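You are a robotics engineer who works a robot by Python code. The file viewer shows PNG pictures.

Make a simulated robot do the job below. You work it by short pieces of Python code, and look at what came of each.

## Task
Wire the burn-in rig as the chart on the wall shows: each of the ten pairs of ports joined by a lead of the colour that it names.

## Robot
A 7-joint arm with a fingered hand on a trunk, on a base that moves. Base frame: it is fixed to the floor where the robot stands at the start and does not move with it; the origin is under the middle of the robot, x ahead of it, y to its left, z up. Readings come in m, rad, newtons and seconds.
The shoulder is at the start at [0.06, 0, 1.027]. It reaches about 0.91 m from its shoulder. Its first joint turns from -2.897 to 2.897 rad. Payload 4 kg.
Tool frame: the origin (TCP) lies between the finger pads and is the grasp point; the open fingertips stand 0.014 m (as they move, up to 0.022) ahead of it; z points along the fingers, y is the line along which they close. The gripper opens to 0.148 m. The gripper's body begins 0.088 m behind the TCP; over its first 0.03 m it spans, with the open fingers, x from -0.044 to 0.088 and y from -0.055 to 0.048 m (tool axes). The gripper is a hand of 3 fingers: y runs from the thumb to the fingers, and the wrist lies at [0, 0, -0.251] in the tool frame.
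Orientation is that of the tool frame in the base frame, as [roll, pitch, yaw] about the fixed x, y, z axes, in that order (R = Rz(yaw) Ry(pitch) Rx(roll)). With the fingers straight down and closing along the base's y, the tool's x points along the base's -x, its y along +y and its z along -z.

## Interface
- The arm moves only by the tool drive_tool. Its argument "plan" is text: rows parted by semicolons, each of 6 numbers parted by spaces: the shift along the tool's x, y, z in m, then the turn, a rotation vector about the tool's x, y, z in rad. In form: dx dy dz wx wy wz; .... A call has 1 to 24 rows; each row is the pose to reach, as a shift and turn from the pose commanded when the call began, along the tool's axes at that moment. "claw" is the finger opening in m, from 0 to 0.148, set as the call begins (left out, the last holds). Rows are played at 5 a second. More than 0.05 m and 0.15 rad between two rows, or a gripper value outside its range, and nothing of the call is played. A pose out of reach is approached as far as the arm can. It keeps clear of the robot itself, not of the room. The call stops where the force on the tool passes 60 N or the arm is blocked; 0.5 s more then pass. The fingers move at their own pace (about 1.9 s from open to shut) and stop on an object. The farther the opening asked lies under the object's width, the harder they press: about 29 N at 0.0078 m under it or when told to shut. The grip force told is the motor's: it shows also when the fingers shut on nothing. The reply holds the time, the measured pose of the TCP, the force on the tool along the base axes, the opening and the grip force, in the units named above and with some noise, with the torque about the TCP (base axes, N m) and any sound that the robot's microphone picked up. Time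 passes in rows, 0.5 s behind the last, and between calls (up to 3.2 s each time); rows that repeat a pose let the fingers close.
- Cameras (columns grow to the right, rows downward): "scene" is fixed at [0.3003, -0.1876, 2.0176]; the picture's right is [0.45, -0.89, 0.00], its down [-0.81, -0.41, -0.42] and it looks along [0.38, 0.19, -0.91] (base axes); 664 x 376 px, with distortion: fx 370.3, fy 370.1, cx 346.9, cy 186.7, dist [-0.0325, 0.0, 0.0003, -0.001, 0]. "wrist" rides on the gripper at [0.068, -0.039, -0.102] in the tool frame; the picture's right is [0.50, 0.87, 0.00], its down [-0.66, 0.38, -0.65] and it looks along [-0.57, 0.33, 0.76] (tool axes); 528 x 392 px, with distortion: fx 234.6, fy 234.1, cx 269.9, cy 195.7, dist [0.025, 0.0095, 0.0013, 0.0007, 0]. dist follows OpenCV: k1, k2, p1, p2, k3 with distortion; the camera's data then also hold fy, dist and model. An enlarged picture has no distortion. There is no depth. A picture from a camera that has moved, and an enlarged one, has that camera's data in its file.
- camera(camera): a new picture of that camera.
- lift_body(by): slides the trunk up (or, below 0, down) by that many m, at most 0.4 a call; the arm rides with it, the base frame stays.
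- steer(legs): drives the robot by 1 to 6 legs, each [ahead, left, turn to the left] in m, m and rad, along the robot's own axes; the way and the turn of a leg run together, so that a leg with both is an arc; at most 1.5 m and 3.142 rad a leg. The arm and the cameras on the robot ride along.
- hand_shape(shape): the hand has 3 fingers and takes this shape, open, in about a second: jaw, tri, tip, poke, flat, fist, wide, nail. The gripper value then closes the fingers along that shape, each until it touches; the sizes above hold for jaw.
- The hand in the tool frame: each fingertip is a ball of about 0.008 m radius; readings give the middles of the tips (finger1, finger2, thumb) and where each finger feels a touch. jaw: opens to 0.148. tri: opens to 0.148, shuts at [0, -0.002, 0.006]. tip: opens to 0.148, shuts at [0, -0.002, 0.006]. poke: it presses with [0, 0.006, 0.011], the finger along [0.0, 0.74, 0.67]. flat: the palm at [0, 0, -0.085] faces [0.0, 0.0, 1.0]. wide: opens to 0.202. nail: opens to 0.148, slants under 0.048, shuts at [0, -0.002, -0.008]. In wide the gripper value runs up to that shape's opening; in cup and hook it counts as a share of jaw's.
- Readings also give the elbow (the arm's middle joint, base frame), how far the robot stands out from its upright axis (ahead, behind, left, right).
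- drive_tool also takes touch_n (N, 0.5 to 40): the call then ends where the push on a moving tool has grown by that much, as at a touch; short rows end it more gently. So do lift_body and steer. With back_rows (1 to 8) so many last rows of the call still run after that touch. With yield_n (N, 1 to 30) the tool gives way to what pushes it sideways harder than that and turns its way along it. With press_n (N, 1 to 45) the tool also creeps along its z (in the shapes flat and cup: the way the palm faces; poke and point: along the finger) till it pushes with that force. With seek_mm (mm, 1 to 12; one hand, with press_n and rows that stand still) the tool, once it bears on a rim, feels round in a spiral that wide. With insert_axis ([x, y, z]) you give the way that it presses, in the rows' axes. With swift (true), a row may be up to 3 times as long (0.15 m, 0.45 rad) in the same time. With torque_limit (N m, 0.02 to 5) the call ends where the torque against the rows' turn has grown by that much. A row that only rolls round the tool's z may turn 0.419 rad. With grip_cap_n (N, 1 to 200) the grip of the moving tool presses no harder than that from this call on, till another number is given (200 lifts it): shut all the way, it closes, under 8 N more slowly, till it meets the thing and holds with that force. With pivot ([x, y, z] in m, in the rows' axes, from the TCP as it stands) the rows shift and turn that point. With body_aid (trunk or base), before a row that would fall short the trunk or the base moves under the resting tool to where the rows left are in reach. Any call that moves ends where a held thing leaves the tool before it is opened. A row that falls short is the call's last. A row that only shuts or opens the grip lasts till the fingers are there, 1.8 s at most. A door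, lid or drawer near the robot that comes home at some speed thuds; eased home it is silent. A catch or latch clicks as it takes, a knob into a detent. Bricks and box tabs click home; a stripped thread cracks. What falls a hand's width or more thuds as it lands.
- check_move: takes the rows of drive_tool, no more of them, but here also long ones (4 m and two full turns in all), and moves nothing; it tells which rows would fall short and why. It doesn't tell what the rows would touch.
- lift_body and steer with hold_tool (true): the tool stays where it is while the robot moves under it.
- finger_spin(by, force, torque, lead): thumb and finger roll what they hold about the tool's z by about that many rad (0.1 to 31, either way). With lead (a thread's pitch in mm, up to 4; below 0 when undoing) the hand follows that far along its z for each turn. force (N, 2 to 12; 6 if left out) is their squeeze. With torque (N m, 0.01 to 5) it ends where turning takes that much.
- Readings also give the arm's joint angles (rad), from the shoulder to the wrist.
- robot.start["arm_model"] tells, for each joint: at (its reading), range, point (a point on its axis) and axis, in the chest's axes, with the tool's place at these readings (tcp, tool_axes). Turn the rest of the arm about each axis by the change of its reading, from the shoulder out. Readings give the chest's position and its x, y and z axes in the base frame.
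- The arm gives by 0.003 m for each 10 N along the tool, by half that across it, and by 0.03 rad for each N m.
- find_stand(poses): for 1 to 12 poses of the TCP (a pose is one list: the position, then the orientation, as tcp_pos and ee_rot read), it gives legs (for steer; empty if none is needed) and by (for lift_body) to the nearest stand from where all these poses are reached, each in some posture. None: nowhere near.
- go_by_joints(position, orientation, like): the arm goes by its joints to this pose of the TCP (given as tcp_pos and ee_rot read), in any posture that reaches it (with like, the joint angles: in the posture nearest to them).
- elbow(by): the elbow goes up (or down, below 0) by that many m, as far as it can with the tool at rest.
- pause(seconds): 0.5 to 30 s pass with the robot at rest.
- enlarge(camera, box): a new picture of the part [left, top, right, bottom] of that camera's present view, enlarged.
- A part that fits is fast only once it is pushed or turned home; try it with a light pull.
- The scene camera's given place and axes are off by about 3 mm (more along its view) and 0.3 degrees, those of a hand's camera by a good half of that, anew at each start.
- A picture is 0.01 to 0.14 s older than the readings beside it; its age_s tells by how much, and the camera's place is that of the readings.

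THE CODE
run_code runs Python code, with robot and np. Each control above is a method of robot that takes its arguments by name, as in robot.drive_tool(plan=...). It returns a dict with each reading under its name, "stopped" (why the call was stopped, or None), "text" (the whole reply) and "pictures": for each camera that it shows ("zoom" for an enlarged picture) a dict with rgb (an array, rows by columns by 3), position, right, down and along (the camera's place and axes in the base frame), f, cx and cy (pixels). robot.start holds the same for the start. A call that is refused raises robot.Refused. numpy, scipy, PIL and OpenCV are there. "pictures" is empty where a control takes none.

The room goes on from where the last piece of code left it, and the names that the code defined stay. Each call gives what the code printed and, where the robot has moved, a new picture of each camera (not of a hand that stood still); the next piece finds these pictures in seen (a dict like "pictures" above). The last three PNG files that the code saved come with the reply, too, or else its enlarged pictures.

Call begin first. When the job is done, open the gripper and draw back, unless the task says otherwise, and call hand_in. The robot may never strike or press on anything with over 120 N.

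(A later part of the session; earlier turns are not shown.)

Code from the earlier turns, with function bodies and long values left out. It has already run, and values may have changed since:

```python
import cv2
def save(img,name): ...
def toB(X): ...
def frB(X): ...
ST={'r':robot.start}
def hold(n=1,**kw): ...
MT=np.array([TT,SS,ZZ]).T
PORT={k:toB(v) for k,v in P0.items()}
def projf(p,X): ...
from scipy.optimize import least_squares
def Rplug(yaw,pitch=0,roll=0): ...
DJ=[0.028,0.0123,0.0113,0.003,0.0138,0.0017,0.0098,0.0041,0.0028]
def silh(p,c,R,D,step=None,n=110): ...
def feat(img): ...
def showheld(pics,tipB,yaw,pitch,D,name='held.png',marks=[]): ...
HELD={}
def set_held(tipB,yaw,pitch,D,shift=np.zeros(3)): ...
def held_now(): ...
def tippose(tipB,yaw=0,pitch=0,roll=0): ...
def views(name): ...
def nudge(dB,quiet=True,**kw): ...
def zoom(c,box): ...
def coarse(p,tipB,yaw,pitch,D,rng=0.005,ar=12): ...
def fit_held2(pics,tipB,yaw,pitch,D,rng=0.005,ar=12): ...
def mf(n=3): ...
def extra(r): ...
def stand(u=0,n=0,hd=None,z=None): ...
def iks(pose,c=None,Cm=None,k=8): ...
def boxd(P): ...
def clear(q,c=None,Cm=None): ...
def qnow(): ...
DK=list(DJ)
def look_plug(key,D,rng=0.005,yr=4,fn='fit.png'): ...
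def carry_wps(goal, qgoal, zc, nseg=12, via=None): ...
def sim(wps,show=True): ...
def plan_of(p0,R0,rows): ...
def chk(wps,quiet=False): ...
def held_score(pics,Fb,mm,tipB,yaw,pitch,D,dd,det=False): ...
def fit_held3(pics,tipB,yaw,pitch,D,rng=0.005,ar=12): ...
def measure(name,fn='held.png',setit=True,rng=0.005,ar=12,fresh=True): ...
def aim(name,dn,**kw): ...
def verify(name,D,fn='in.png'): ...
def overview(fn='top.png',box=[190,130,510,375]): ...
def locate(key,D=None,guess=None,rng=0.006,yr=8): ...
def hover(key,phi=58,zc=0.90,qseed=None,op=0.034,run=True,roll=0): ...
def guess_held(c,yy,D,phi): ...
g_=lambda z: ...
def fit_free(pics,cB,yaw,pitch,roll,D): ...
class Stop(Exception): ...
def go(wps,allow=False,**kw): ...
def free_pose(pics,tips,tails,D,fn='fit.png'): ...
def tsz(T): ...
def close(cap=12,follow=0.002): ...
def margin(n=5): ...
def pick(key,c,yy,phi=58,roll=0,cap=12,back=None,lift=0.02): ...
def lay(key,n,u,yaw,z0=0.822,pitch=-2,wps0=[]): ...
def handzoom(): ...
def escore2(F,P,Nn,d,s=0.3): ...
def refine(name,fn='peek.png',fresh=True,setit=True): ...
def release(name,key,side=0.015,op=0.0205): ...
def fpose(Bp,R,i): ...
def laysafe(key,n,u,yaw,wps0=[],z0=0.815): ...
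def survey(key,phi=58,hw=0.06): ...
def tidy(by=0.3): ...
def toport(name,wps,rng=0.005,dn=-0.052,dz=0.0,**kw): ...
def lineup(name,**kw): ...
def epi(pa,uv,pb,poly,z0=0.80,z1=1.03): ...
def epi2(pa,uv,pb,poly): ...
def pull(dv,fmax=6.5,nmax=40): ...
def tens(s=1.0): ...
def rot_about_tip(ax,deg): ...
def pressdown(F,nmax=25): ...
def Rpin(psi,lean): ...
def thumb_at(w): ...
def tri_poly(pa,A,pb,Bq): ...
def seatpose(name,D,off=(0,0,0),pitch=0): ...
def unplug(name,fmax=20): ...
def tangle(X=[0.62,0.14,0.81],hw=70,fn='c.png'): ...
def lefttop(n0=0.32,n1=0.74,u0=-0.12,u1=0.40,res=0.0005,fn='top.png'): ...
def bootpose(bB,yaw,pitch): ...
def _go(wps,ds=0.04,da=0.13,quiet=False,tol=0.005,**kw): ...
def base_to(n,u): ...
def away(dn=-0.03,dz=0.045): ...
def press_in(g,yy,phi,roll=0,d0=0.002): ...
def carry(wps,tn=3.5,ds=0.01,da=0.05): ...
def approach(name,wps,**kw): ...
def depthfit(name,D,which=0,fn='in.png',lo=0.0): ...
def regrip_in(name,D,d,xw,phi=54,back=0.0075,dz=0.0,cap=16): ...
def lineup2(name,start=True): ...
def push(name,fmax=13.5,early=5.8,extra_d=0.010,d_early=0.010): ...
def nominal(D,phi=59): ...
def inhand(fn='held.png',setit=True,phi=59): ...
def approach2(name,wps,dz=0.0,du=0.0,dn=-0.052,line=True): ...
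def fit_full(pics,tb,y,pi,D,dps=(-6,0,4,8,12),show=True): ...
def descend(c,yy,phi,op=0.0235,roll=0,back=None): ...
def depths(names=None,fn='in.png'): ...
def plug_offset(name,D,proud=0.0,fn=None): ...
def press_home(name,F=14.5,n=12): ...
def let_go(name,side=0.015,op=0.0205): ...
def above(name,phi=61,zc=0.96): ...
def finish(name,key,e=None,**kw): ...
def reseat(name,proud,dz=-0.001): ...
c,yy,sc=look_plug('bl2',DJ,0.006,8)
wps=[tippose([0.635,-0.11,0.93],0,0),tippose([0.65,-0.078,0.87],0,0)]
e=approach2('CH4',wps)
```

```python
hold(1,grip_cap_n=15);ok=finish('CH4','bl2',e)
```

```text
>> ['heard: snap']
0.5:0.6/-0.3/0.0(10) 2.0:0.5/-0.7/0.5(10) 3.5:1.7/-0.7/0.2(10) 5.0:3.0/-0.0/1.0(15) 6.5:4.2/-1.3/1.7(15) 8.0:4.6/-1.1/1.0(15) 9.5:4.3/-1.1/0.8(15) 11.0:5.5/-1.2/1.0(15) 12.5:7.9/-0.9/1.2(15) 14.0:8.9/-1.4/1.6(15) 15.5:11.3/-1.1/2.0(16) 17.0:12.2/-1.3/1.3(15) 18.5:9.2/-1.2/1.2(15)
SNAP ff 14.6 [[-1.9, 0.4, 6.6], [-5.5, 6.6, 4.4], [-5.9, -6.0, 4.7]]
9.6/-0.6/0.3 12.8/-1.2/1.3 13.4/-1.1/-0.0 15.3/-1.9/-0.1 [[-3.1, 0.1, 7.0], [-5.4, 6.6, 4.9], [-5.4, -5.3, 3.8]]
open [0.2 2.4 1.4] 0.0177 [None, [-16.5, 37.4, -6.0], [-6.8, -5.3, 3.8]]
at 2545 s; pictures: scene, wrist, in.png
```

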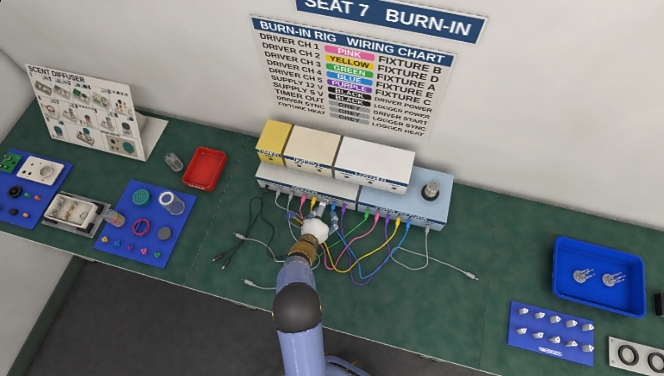

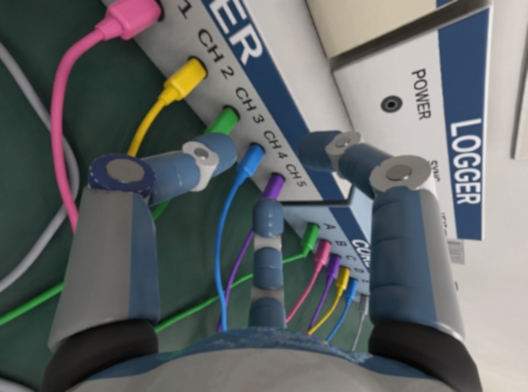

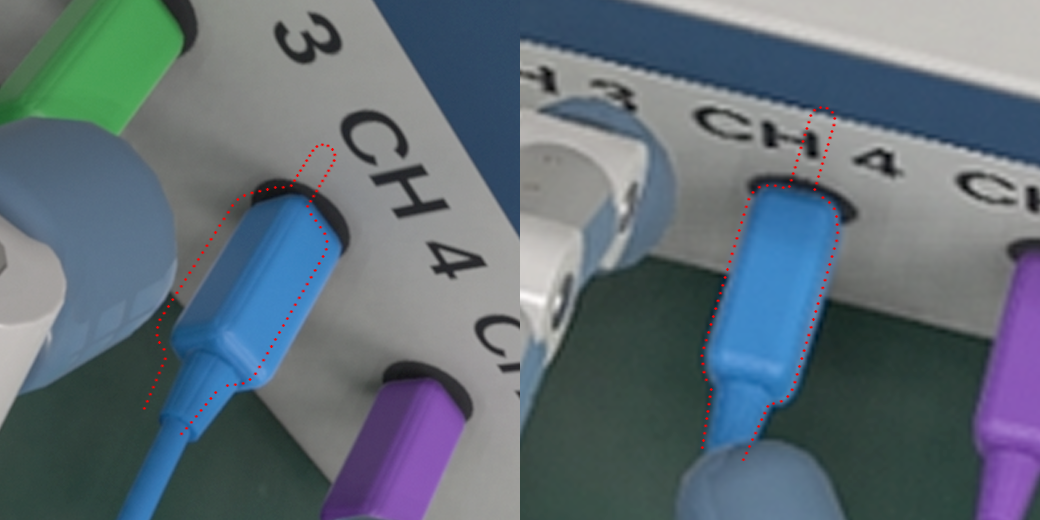

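```python
away();r=nudge([-0.01,0.0,0.05],ds=0.02)
z,c,yy,sc=locate('g3a',guess=(0.59,-0.568,-105),rng=0.012,yr=12)
ok=hover('g3a',56,0.96)
if ok:
    tidy();hold(2);c,yy,sc=look_plug('g3a',DJ);depths();overview()
```

```text
scene g3a [ 0.5892 -0.5671  0.8062] -104.8 0.86
q goal [ 0.09  1.24  0.21  0.97  1.9  -1.36  0.09] 2.4640044558445253e-07 {'wrist': 0.044, 'fore': 0.044, 'palm': 0.031, 'cam': 0.043}
every row is in reach
least clearance 0.039
t=2556 B [ 0.6031 -0.5585  0.8399] F [-0.2  0.8  0.3] w 0.0325 ff 0.1 stop: None
[-0.01  1.38  0.01  0.8   2.1  -1.3   0.02]
elbow [ 0.376 -0.302  1.136] [-0.01  1.37  0.01  0.8   2.09 -1.29  0.02] None ['out of reach, approached as far as the arm can: row 1'] tcp-cmd [-2.1  1.5 -0.4]
plug g3a [ 0.5921 -0.5664  0.8062] -105.2 score 0.72 vs map [2.9 0.7] -0.4
DPOWER  k2a  proud -1.4 mm, side -0.2, score 0.87
START   g1b  proud 0.7 mm, side -0.0, score 0.85
DSYNC   g2a  proud 0.7 mm, side -0.7, score 0.87
CH1     pk2  proud -0.0 mm, side -0.1, score 1.00
CH2     ye2  proud 0.3 mm, side -0.4, score 1.00
CH3     gr1  proud 0.3 mm, side -1.1, score 0.99
CH4     bl2  proud 0.2 mm, side -0.4, score 1.00
CH5     pu2  proud 0.4 mm, side -0.8, score 1.00
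A       gr2  proud -0.1 mm, side -0.2, score 0.99
B       pk1  proud -0.3 mm, side -0.2, score 1.00
C       pu1  proud 0.3 mm, side -0.7, score 1.00
D       ye1  proud 0.4 mm, side 0.2, score 1.00
E       bl1  proud -0.4 mm, side 0.9, score 0.57
FHEAT   g3b  proud 12.8 mm, side -1.9, score 0.52
at 2558 s; pictures: scene, wrist, fit.png, in.png, top.png
```

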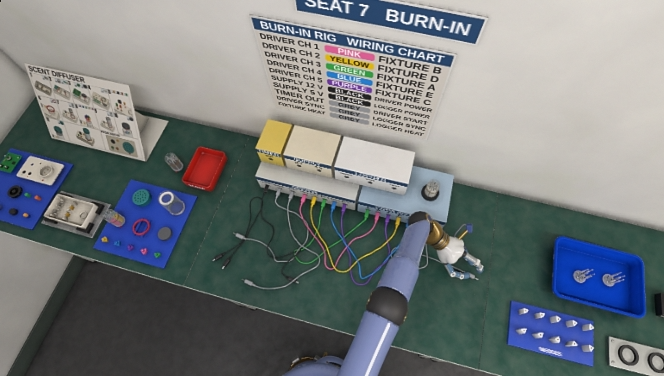

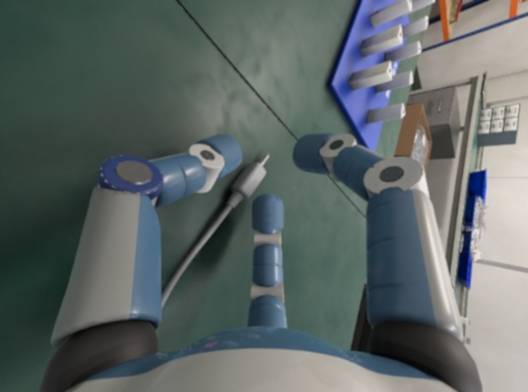

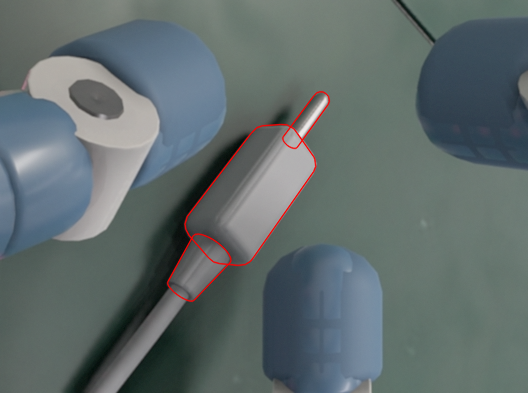

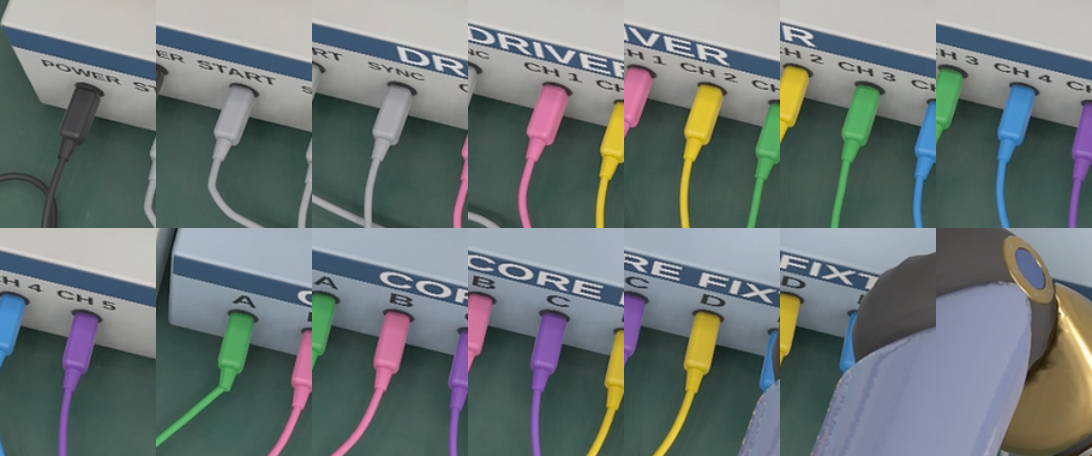

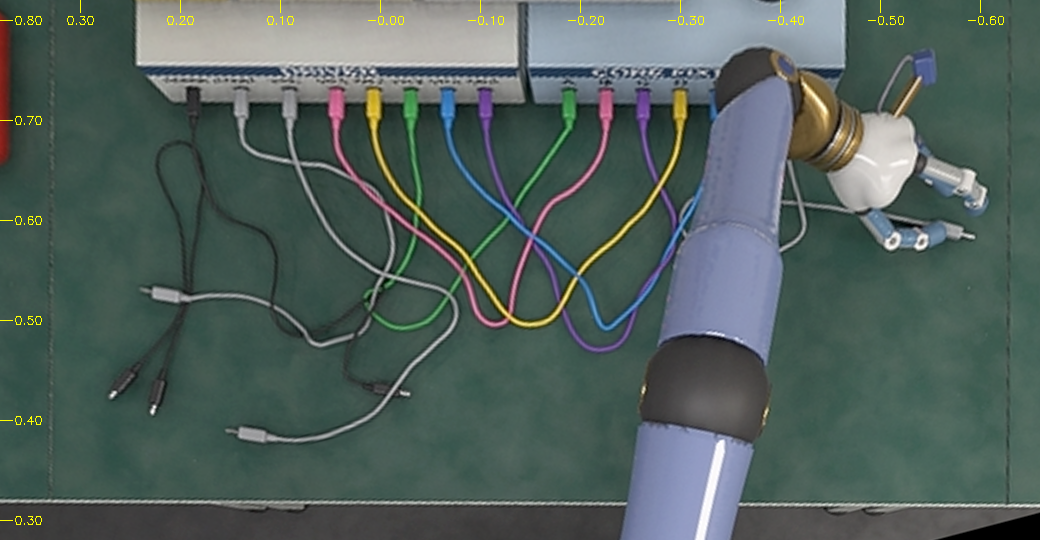

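```python
m=pick('g3a',c,yy,56,lift=0.012,cap=13,back=0.006);res=inhand()
```

```text
down at pinch z 0.8065 F [ 0.1 -0.1  6. ] w 0.0199 touch [None, [-16.1, 18.5, 11.1], [-13.7, -13.0, 14.8]] tips z [0.8319 0.8099 0.8098]
closed: w 0.01 ff 13.6 F [ 0.3 -0.2  3.5] tips [[4.5, 0.6, 4.0], [-5.6, 12.7, 5.3], [-5.5, -10.7, 5.0]] touch [[0.6, 0.1, 11.9], [-5.3, 7.1, 4.8], [-6.0, -5.2, 4.9]]
margin 2.3 mm top ahead 4.3 touch [[-1.4, -0.1, 7.7], [-5.3, 6.7, 5.1], [-5.5, -5.3, 4.8]] top tip [3.5 0.1 4. ] w 0.0111 ff 8.9
inhand [ 0.5857 -0.5944  0.8117] yaw -100.8 pitch -2.8 score 3.82
held: tip(t,s,z) [ 6.805  -1.1199 37.4102] ax [ 0.5163 -0.0763  0.853 ] phi 58.8
tips above plug axis [14.5  6.   6.5] behind the pin tip [-30.8 -35.6 -35. ]
at 2576 s; pictures: scene, wrist, held.png
```

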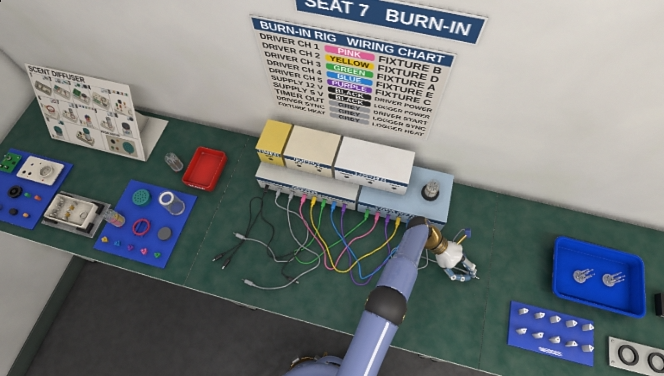

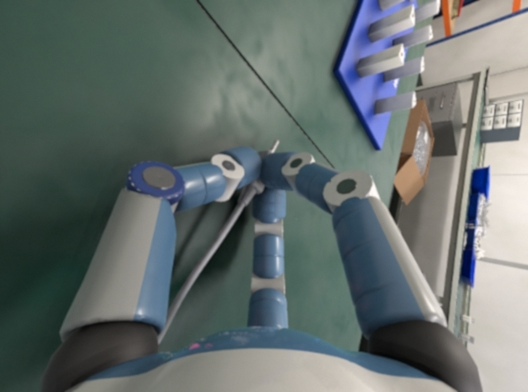

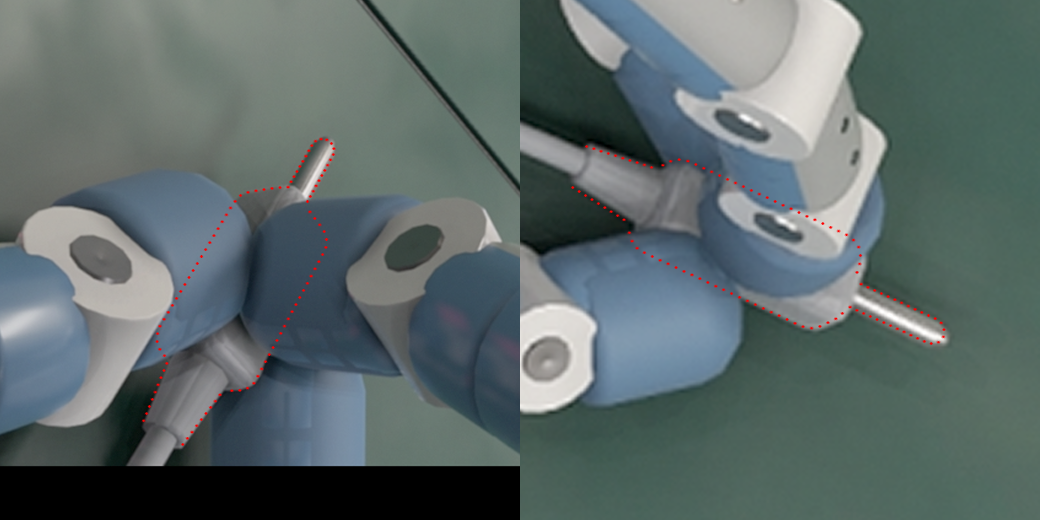

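```python
wps=[tippose([0.58,-0.585,0.86],-98,-2),tippose([0.57,-0.53,0.92],-70,0),tippose([0.60,-0.44,0.96],-35,0),tippose([0.63,-0.36,0.955],-8,0)]
e=approach2('LHEAT',wps,dn=-0.135,du=-0.06,line=False);overview()
```

```text
every row is in reach
t=2588 B [ 0.5929 -0.3514  0.9696] F [0.3 0.3 0. ] w 0.0112 ff 9.2 stop: None
elbow [ 0.23  -0.284  1.385] [ 0.06  0.49  0.07  2.27  0.04 -0.64  0.98] None ['out of reach, approached as far as the arm can: row 1'] tcp-cmd [-2.2  2.   1.1]
every row is in reach
t=2591 B [ 0.6048 -0.3177  0.9389] F [-0.1 -0.4 -0.4] w 0.0112 ff 9.0 stop: None
margin 2.1 mm top ahead 2.6 touch [[-2.4, 0.1, 5.8], [-5.1, 6.4, 5.0], [-5.8, -5.6, 4.3]] top tip [ 3.2 -0.4  3.5] w 0.0112 ff 9.4
wrist shift [0. 0. 0.] [] scene shift [-0.48  0.12 -0.2 ] ['LHEAT', 'LSYNC']
fit2 [-1.4  1.8  1.5] yaw 0.6 pitch -0.8 [0.29 0.38 0.78 0.2 ]
start -8: 2.80 [-0.2  0.3 -0.9] yaw 3.5 pitch -9.1 [0.52 0.19 0.85 0.26 0.96 0.01]
start -4: 3.03 [-0.6  0.3 -0.1] yaw 3.1 pitch -3.0 [0.61 0.38 0.92 0.22 0.9  0.01]
start +0: 3.49 [-0.  -0.6 -0.9] yaw 0.5 pitch -1.0 [0.67 0.62 0.85 0.49 0.8  0.07]
start +4: 3.10 [0.1 0.2 0.2] yaw 4.1 pitch 4.0 [0.54 0.53 0.86 0.28 0.87 0.01]
held: tip(t,s,z) [ 6.5923 -2.1749 35.7397] ax [ 0.5004 -0.0843  0.8617] phi 59.9
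at 2592 s; pictures: scene, wrist, held.png, top.png
```

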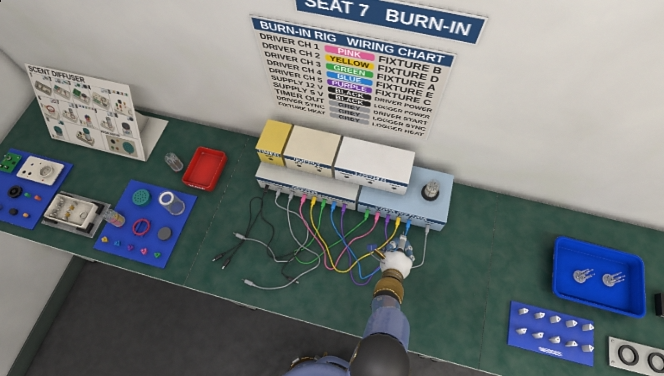

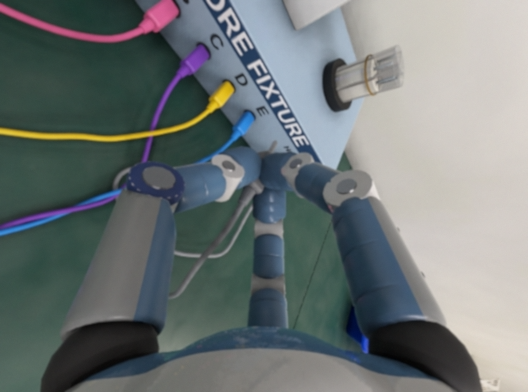

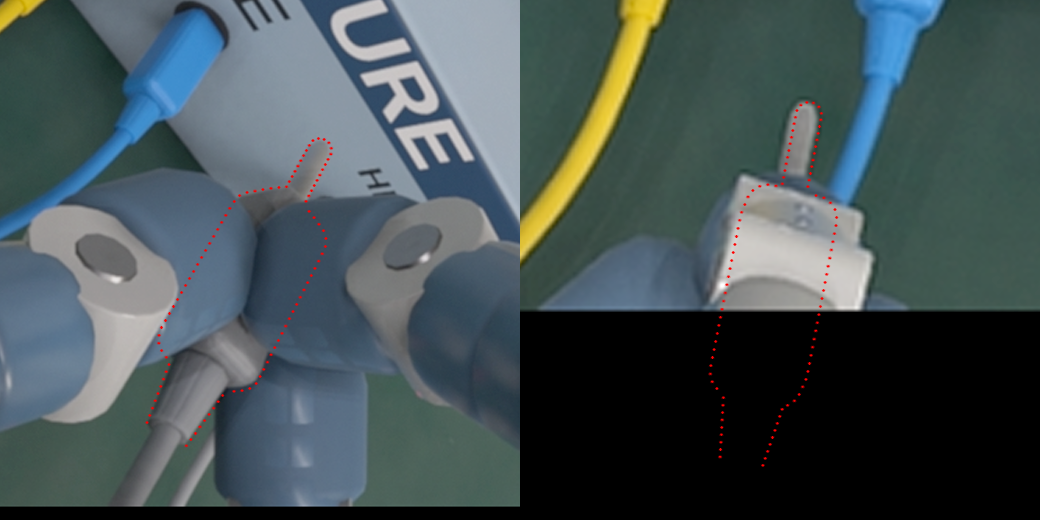

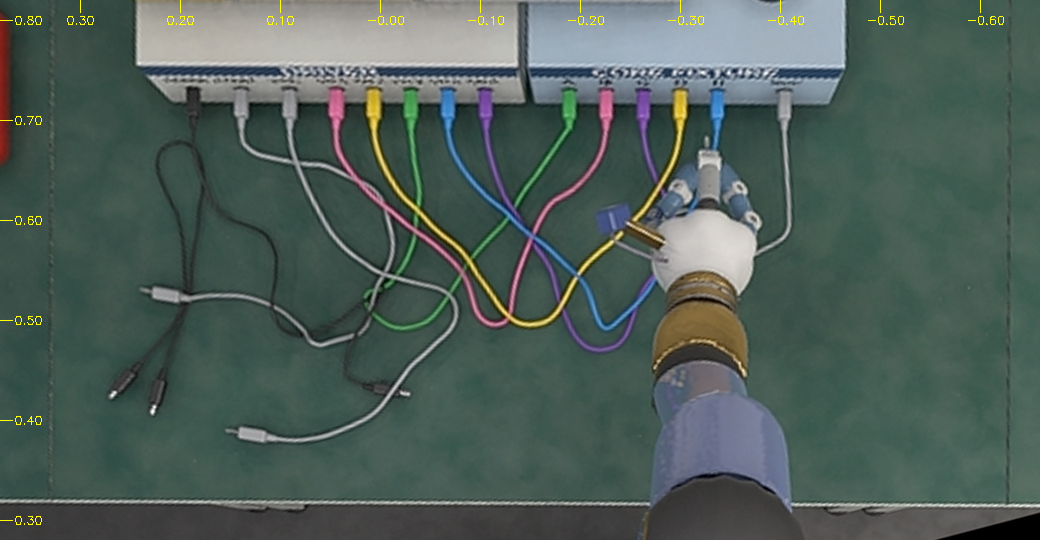

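```python
e=approach2('LHEAT',[tippose(PORT['LHEAT']+[-0.08,-0.02,0.006])],dn=-0.035,line=False)
e=lineup2('LHEAT');f,r=mf(2);print(np.round(f,1))
```

```text
every row is in reach
t=2596 B [ 0.6591 -0.2784  0.9448] F [ 0.1  0.3 -0.3] w 0.0112 ff 8.7 stop: None
elbow [ 0.276 -0.27   1.35 ] [-0.04  0.66  0.12  2.07  0.06 -0.63  0.94] None ['out of reach, approached as far as the arm can: row 1'] tcp-cmd [-2.6  0.9  0.8]
every row is in reach
t=2598 B [ 0.7049 -0.2579  0.939 ] F [-0.4 -0.3  0. ] w 0.0112 ff 9.4 stop: None
margin 1.9 mm top ahead 2.4 touch [[-2.4, -0.2, 5.6], [-5.5, 6.4, 5.2], [-5.0, -5.1, 3.8]] top tip [ 3.2 -0.4  3.5] w 0.0112 ff 9.3
wrist shift [ 0.39  1.2  -0.39] ['LHEAT'] scene shift [-0.44  0.12 -0.17] ['LHEAT', 'LSYNC']
fit2 [0.4 0.9 0.6] yaw 5.3 pitch 5.6 [0.35 0.35 0.25 0.27]
start -8: 2.67 [ 0.3  0.4 -0.7] yaw 6.0 pitch -9.5 [0.54 0.35 0.94 0.33 0.44 0.07]
start -4: 2.87 [-0.3  0.1 -0.1] yaw 4.6 pitch -0.2 [0.63 0.38 1.06 0.26 0.46 0.07]
start +0: 2.90 [-0.2  0.3  0. ] yaw 5.3 pitch 0.6 [0.64 0.39 1.08 0.27 0.45 0.08]
start +4: 3.12 [-0.   0.2  0.1] yaw 5.0 pitch 4.9 [0.64 0.58 1.02 0.35 0.44 0.08]
held: tip(t,s,z) [ 7.3599 -3.3096 35.5978] ax [ 0.5673 -0.1697  0.8058] phi 54.9
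wrist shift [ 0.19  0.68 -0.35] ['LHEAT'] scene shift [-0.38  0.1  -0.15] ['LHEAT', 'LSYNC']
start -4: 2.40 [ 0.9  0.  -1.1] yaw 2.6 pitch -4.8 [0.46 0.34 1.   0.25 0.28 0.07]
start +0: 2.81 [ 2.9 -3.  -3.6] yaw -0.4 pitch 0.4 [0.41 0.61 0.91 0.57 0.25 0.06]
start +4: 2.75 [ 2.5 -1.2 -1.7] yaw 3.2 pitch 4.4 [0.51 0.59 0.79 0.56 0.25 0.06]
held: tip(t,s,z) [ 6.3578 -0.8349 40.4513] ax [ 0.5735 -0.1635  0.8027] phi 54.5
tip-port [-2.28 -3.53 -3.58] yaw -0.4 pitch 0.4
wrist shift [-0.11  0.76 -0.67] ['LHEAT'] scene shift [-0.39  0.09 -0.14] ['LHEAT', 'LSYNC']
tip-port [-3.8  -0.98 -1.39] yaw -0.4 pitch 0.4
wrist shift [ 0.12  1.   -0.66] ['LHEAT'] scene shift [-0.39  0.09 -0.15] ['LHEAT', 'LSYNC']
tip-port [-3.57 -0.06 -0.41] yaw -0.4 pitch 0.4
[-0.2  0.1 -0.5]
at 2615 s; pictures: scene, wrist, held.png, peek.png
```

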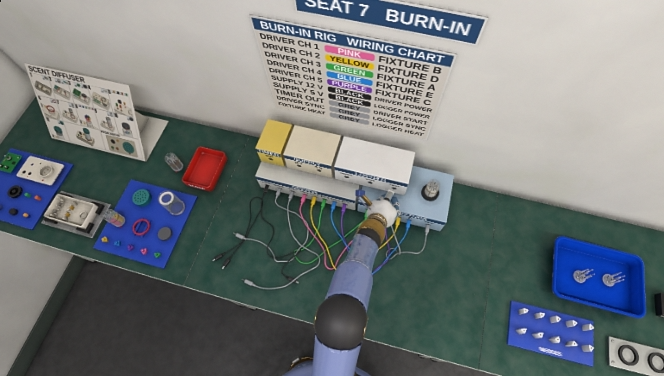

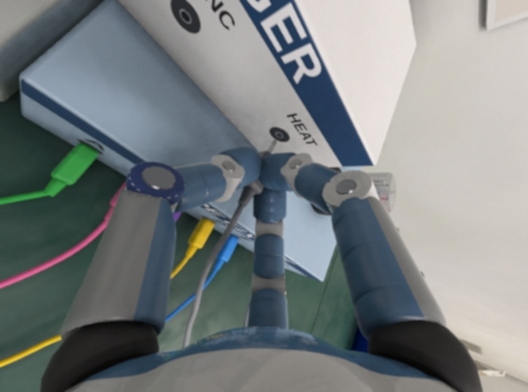

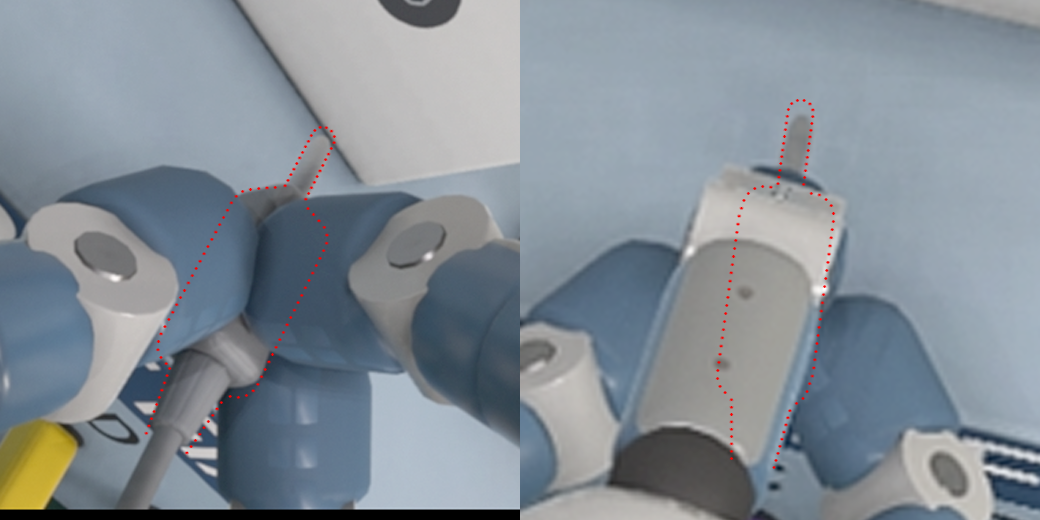

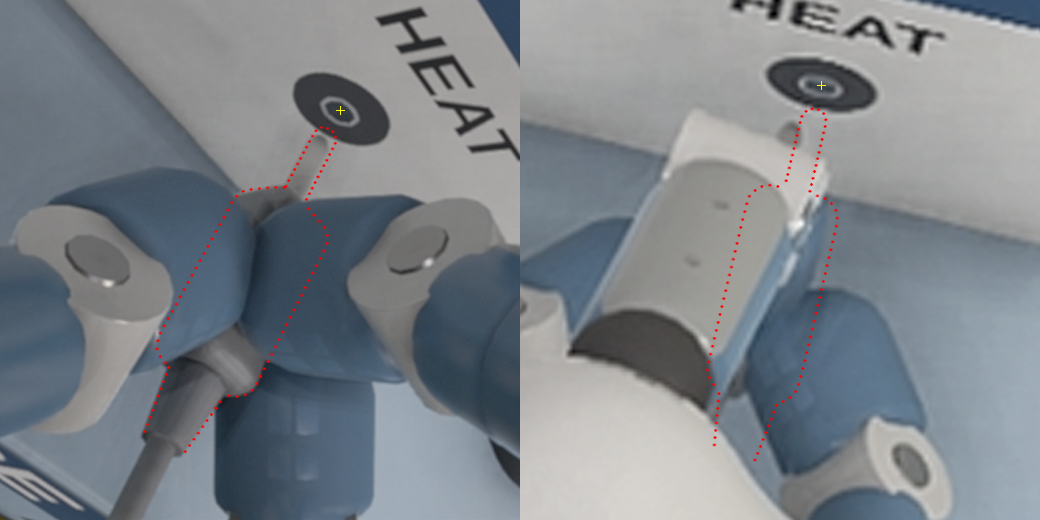

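```python
nudge([-0.012,0,0],ds=0.004)
def sethand(tip,ax):
    HELD['tip']=MT@np.array(tip)*1e-3;a=MT@np.array(ax,float);HELD['ax']=a/np.linalg.norm(a)
sethand([6.7,-1.6,36.7],[0.505,-0.08,0.86])
r=go(aim('LHEAT',-0.014),ds=0.004,da=0.03,quiet=True);r=go(aim('LHEAT',-0.007),ds=0.003,quiet=True)
def tipcrop(name,fn='c.png',hw=40,k=6):
    zp,zq,xw=views(name);tb,y,pi=held_now();tb=tb+toB(xw);ims=[];ST['tc']=[]
    for p in (zp,zq):
        q=projf(p,frB(tb));x0,y0=int(q[0])-hw,int(q[1])-hw
        im=cv2.resize(p['rgb'][y0:y0+2*hw,x0:x0+2*hw],None,fx=k,fy=k,interpolation=cv2.INTER_CUBIC).copy()
        im=np.clip((im.astype(float)-np.percentile(im,1))*255/(np.percentile(im,99.5)-np.percentile(im,1)),0,255).astype(np.uint8)
        for X,col in ((tb,(255,0,0)),(PORT[name],(255,255,0))):
            a=((projf(p,frB(X))-[x0,y0]+0.5)*k-0.5).round().astype(int);cv2.drawMarker(im,tuple(map(int,a)),col,cv2.MARKER_CROSS,9,1)
            print(a,end=' ')
        print('px/mm',k*p['f']/((frB(tb)-p['position'])@p['along'])*0.001)
        ims.append(im);ST['tc'].append((p,x0,y0,k))
    save(np.hstack(ims),fn);showheld([zp,zq],tb,y,pi,HELD['D'],'peek.png',[PORT[name]]);print('tip-port',np.round((tb-PORT[name])*1e3,2),y,pi)
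tipcrop('LHEAT')
```

```text
wrist shift [ 0.18  1.26 -0.75] ['LHEAT'] scene shift [-0.39  0.11 -0.16] ['LHEAT', 'LSYNC']
[243 247] [317 125] px/mm 26.518897895304825
[248 247] [266 180] px/mm 11.1171375200462
tip-port [-6.94  0.26 -0.09] -1.645593547423405e-14 -1.1192383700703281e-14
at 2622 s; pictures: scene, wrist, c.png, peek.png
```

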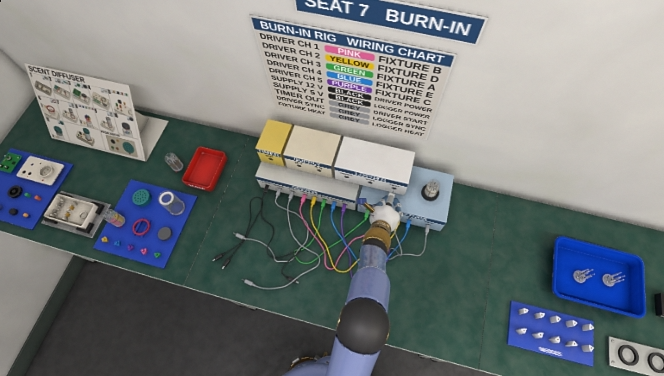

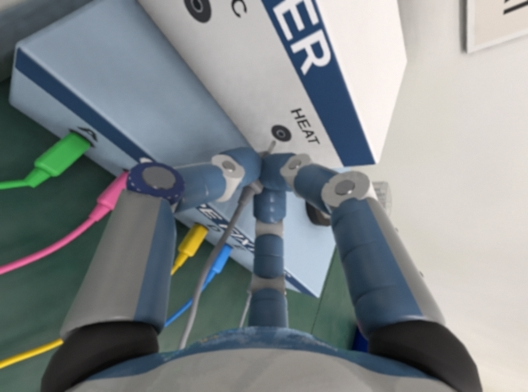

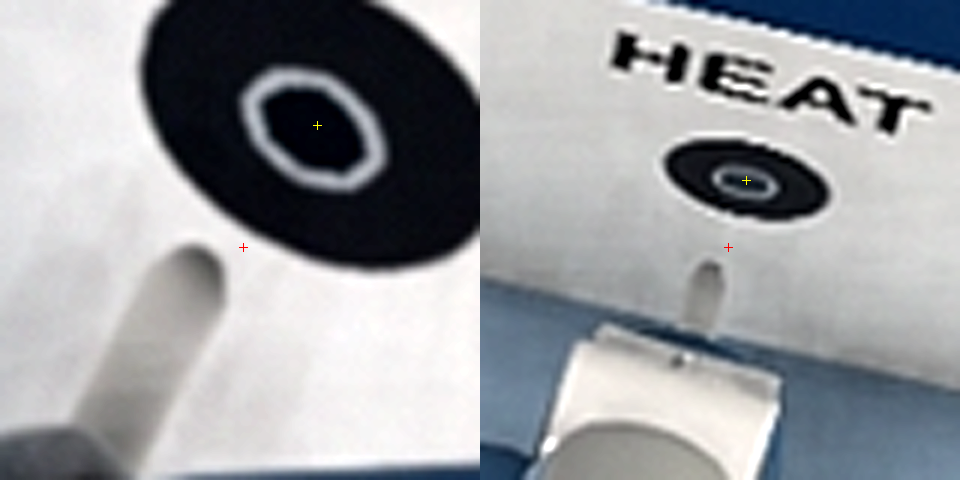

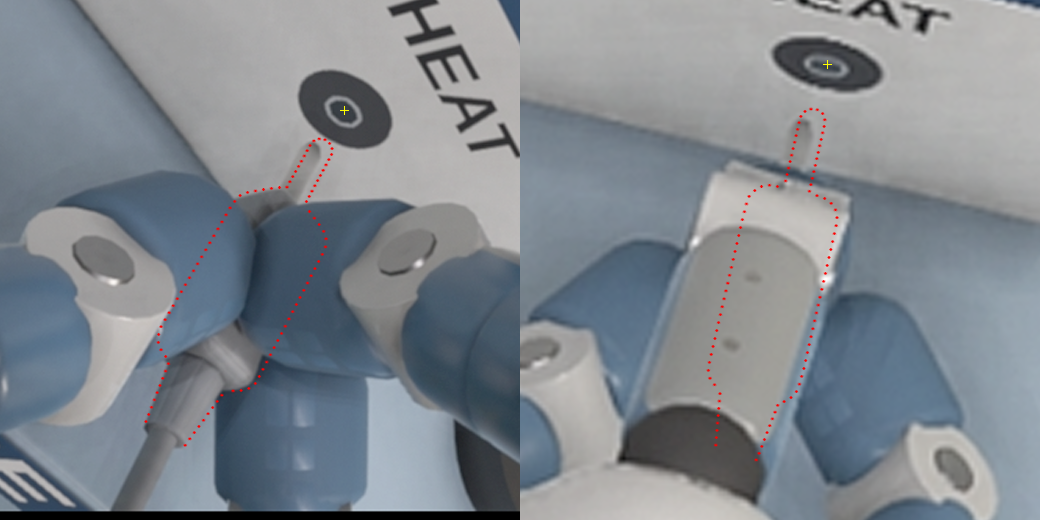

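```python
print(DJ,DK)
def tri_tip(uvw,uvs,rad=0.0015,name=None,dy=0,dp=0):
    obs=[(p,(np.array(uv)+0.5)/k-0.5+[x0,y0]) for (p,x0,y0,k),uv in zip(ST['tc'],(uvw,uvs))]
    xw=ST['v'][2];tb,y,pi=held_now();tb=tb+toB(xw)
    def rr(x):
        return np.concatenate([(projf(p,frB(x))-uv)/(p['f']/((frB(x)-p['position'])@p['along'])*0.001) for p,uv in obs])
    o=least_squares(rr,tb,x_scale=0.001);t=o.x+toB(Rplug(y,pi)[:,0])*rad
    print('resid mm',np.round(o.fun,2),'change',np.round((t-tb)*1e3,2));set_held(t,y+dy,pi+dp,HELD['D'],xw);return t
t=tri_tip((190,282),(228,275))
zp,zq,xw=ST['v'][:3]
def orient(t,y,pi,D,zp,show=True):
    off=D[0]/2+D[4];m=zp['f']/((frB(t)-zp['position'])@zp['along'])*0.001;F=cv2.GaussianBlur(feat(zp['rgb']),(0,0),max(0.2*m,0.7));S=[]
    for dp in np.arange(-8,8.1,2):
        row=[]
        for dy in np.arange(-8,8.1,0.5):
            R=Rplug(y+dy,pi+dp);c=frB(t)-R[:,0]*off;P,Nn,ID=silh(zp,c,R,D);ax=projf(zp,frB(t))-projf(zp,c);ax/=np.linalg.norm(ax);na=Nn@ax
            row.append(sum(w*escore2(F,P[k],Nn[k],max(0.4*m,1.0)) for k,w in ((ID==1,1.0),(ID==2,1.0),((ID==0)&(na<-0.1),0.8)) if k.any()))
        j=int(np.argmax(row));S.append((row[j],y-8+0.5*j,pi+dp))
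    if show: print(' '.join('p%.0f:y%.1f(%.2f)'%(p_,y_,s_) for s_,y_,p_ in S))
    return max(S)
s_,y2,p2=orient(t,0,0,DJ,zp);showheld([zp,zq],t,y2,p2,DJ,'peek.png',[PORT['LHEAT']])
```

```text
[0.028, 0.0123, 0.0113, 0.003, 0.0138, 0.0017, 0.0098, 0.0041, 0.0028] [0.028, 0.0123, 0.0113, 0.003, np.float64(0.0095), np.float64(0.002375), 0.0098, 0.0041, 0.0028]
resid mm [ 0.01 -0.02  0.01  0.02] change [-1.51  1.16 -0.28]
held: tip(t,s,z) [ 5.6518 -2.6399 35.4635] ax [ 0.5047 -0.08    0.8596] phi 59.6
p-8:y-4.5(1.70) p-6:y-3.0(1.72) p-4:y-1.5(1.81) p-2:y0.0(1.72) p0:y1.5(1.39) p2:y3.0(1.25) p4:y5.5(1.16) p6:y5.0(1.14) p8:y6.5(1.09)
at 2622 s; pictures: peek.png
```

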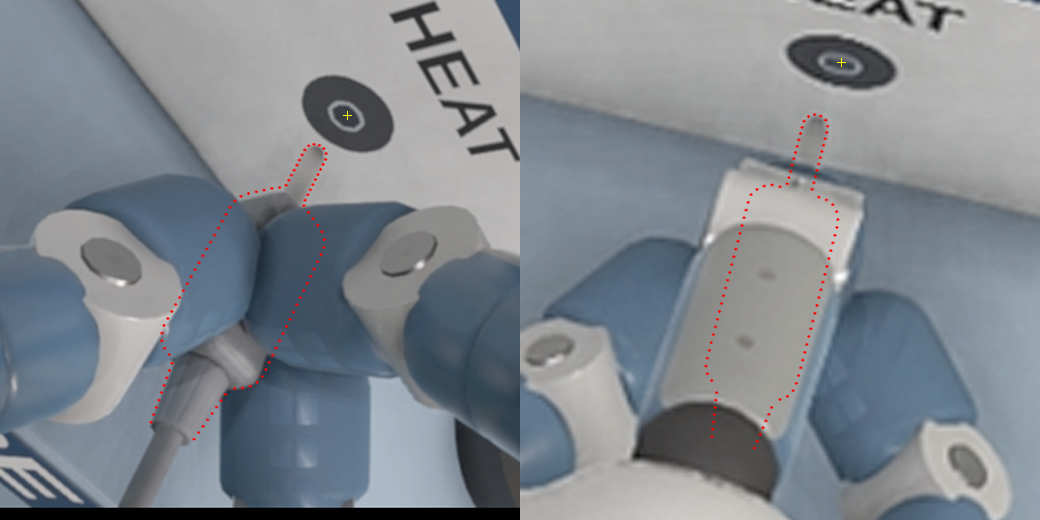

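```python
set_held(t,-0.5,-2.7,DJ,xw)
def lineup3(name,start=True,dn=-0.0065):
    if start: r=go(aim(name,-0.012),ds=0.004,da=0.03,quiet=True);r=go(aim(name,dn),ds=0.003,quiet=True)
    for i in range(5):
        zp,zq,xw=views(name);tb,y,pi=held_now();e=tb+toB(xw)-PORT[name];print('tip-port',np.round(e*1e3,2))
        if np.hypot(e[1],e[2])<0.0004 or i==4: break
        nudge([-0.002,0,0]);nudge([0.002,-0.7*e[1],-0.7*e[2]])
    tipcrop(name);return held_now()[0]+toB(ST['v'][2])-PORT[name]
e=lineup3('LHEAT')
```

```text
held: tip(t,s,z) [ 5.6518 -2.6399 35.4635] ax [ 0.4639 -0.0712  0.883 ] phi 62.3
wrist shift [ 0.22  0.55 -0.16] ['LHEAT'] scene shift [-0.39  0.12 -0.17] ['LHEAT', 'LSYNC']
tip-port [-6.46 -0.71  0.59]
wrist shift [ 0.02  0.86 -0.63] ['LHEAT'] scene shift [-0.39  0.1  -0.16] ['LHEAT', 'LSYNC']
tip-port [-6.66  0.1  -0.29]
wrist shift [ 0.03  0.85 -0.62] ['LHEAT'] scene shift [-0.39  0.1  -0.16] ['LHEAT', 'LSYNC']
[247 247] [315 128] px/mm 26.72141213345061
[244 246] [260 180] px/mm 11.114609397192837
tip-port [-6.65  0.09 -0.28] -1.804621281496581e-14 -1.2605892790474005e-14
at 2629 s; pictures: scene, wrist, c.png, peek.png
```

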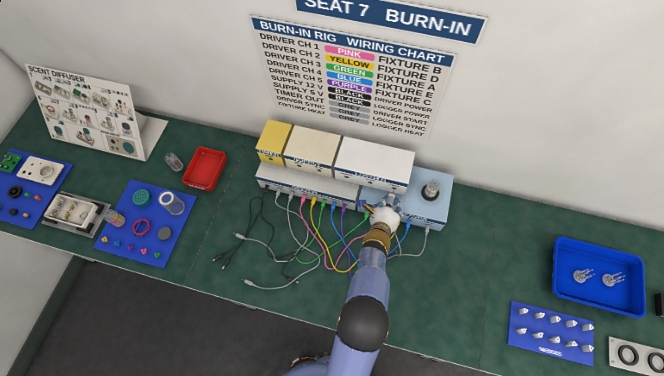

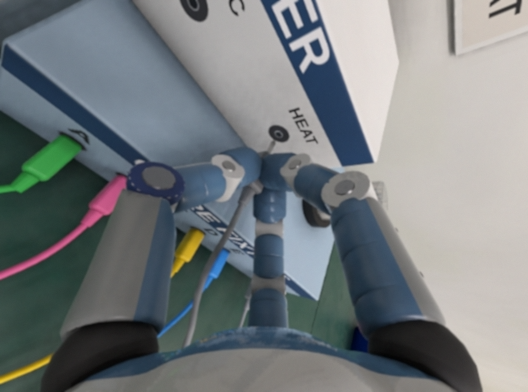

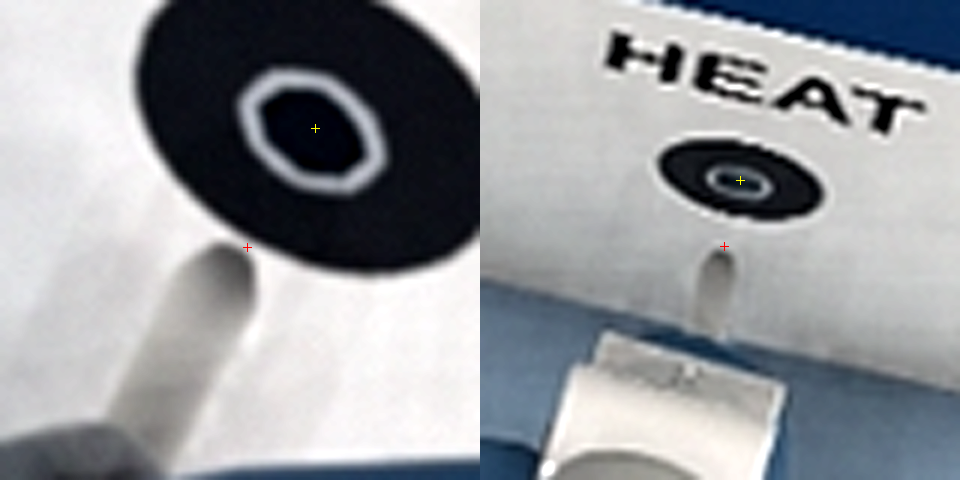

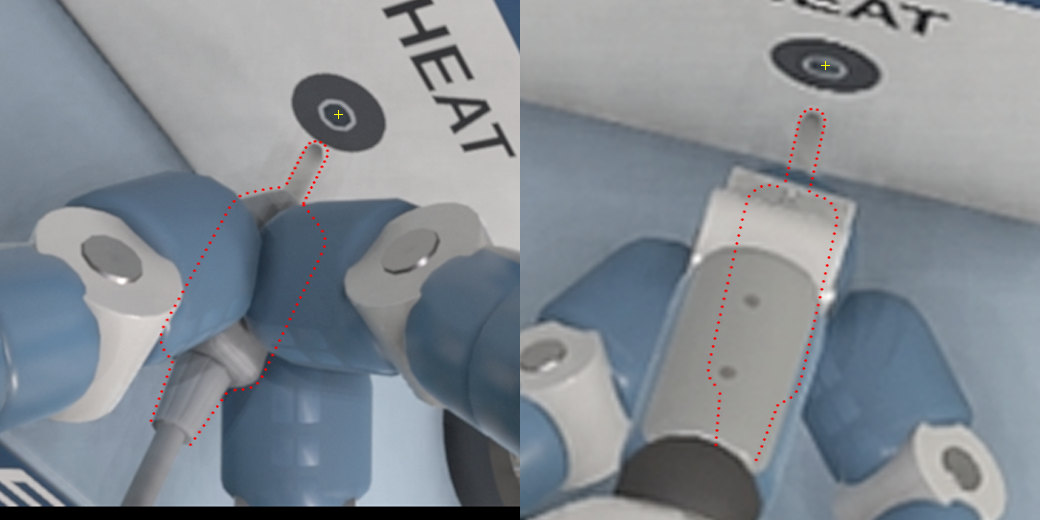

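```python
t=tri_tip((220,281),(238,266));e=t-PORT['LHEAT'];print(np.round(e*1e3,2))
if np.hypot(e[1],e[2])<0.0006:
    hold(1,grip_cap_n=15);ok=finish('LHEAT','g3a',e)
```

```text
resid mm [-0.01  0.02 -0.01 -0.02] change [-0.42  0.14 -0.31]
held: tip(t,s,z) [ 5.1798 -2.7451 35.2224] ax [ 0.4639 -0.0712  0.883 ] phi 62.3
[-7.08  0.22 -0.59]
at 2629 s; pictures: none, as the robot has not moved
```

```python
e=lineup3('LHEAT',start=False)
if np.hypot(e[1],e[2])<0.0006:
    hold(1,grip_cap_n=15);ok=finish('LHEAT','g3a',e)
```

```text
wrist shift [ 0.04  0.85 -0.6 ] ['LHEAT'] scene shift [-0.39  0.1  -0.16] ['LHEAT', 'LSYNC']
tip-port [-7.06  0.22 -0.57]
wrist shift [ 0.07  0.42 -0.24] ['LHEAT'] scene shift [-0.39  0.12 -0.17] ['LHEAT', 'LSYNC']
tip-port [-7.03 -0.36  0.19]
wrist shift [ 0.24  0.43 -0.05] ['LHEAT'] scene shift [-0.39  0.11 -0.16] ['LHEAT', 'LSYNC']
tip-port [-6.87 -0.1   0.24]
wrist shift [ 0.26  0.43 -0.03] ['LHEAT'] scene shift [-0.39  0.11 -0.16] ['LHEAT', 'LSYNC']
[245 246] [302 123] px/mm 26.628389662859426
[246 246] [260 180] px/mm 11.120157098365212
tip-port [-6.84 -0.1   0.27] -5.144203697033274e-14 -3.146704983298621e-14
0.5:0.3/0.0/-0.1(10) 2.0:0.5/0.6/0.1(10) 3.5:1.4/0.4/0.4(10) 5.0:2.0/0.8/0.2(14) 6.5:3.7/0.5/0.1(15) 8.0:2.9/0.4/0.2(14) 9.5:4.5/0.9/0.6(15) 11.0:5.3/0.2/0.5(16) 12.5:7.6/0.7/0.4(15) 14.0:9.4/0.1/0.8(14) 15.5:11.1/0.9/0.8(14) 17.0:12.7/1.4/0.2(15) 18.5:15.9/0.7/0.1(15)
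NO SNAP ff 15.2 [[-4.8, 0.1, 4.9], [-6.5, 6.4, 3.8], [-4.8, -4.7, 3.4]]
wrist shift [0. 0. 0.] [] scene shift [0.27 0.11 0.14] ['LSYNC']
tip-port mm [18.24 -0.53  0.3 ] yaw -0.0 pitch -0.0
at 2657 s; pictures: scene, wrist, c.png, peek.png
```

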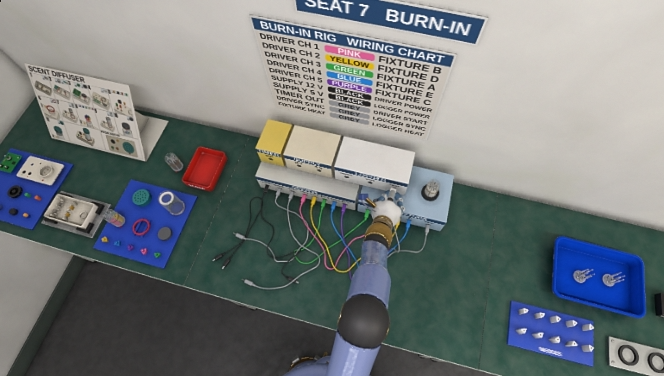

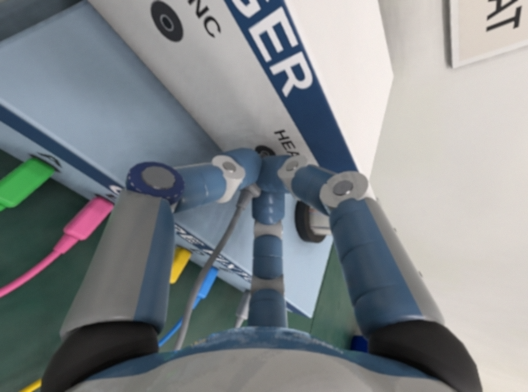

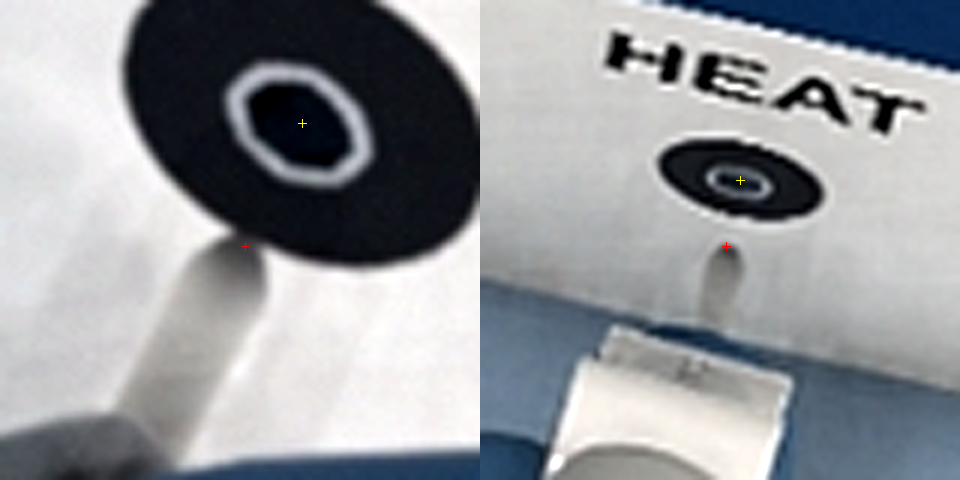

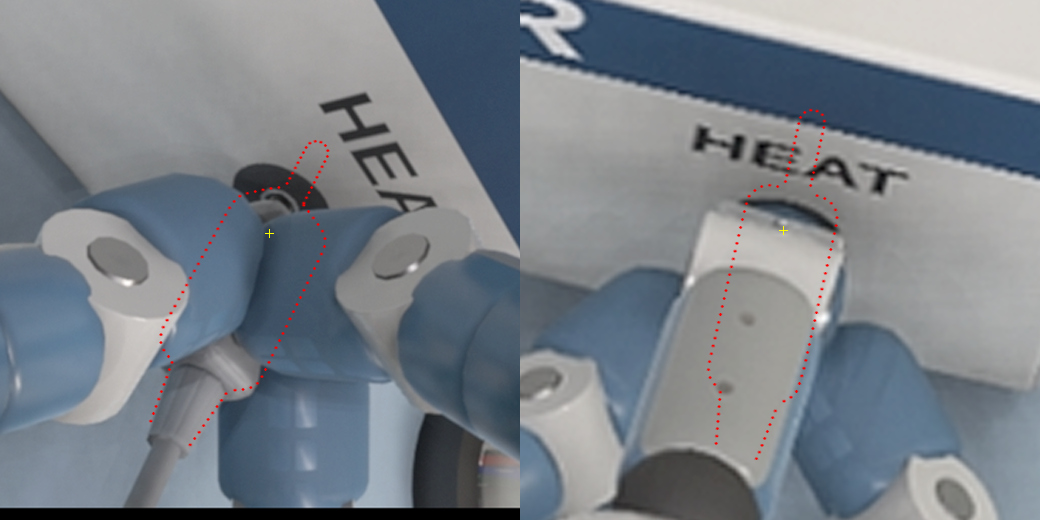

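```python
f,r=mf(2);print(np.round(f,1));nudge([-max(0,min(0.0048,(-f[0]-2)*0.00035)),0,0],ds=0.002,tol=0.02,allow=True);f,r=mf(2);print(np.round(f,1))
r=hold(1,claw=0.0205);f,r=mf(3);print('open',np.round(f,1),r['width'],tsz(r.get('touch')))
HELD.clear();r=nudge([-0.004,0,0.016],ds=0.003,allow=True);r=nudge([-0.02,0.012,0.018],ds=0.01,claw=0.036);hold(2)
d=depthfit('LHEAT',DJ,lo=0.004)
z=tangle(PORT['LHEAT']-[0.015,0,0],28)
```

```text
[-15.5   0.7   0.1]
[-6.7  1.  -0.4]
open [-0.2  0.3 -0.3] 0.0218 None
shift [0.3 0.1 0.3] ['LSYNC']
depth 10.5 du 0.5 score 0.52
at 2666 s; pictures: scene, wrist, in.png, c.png
```

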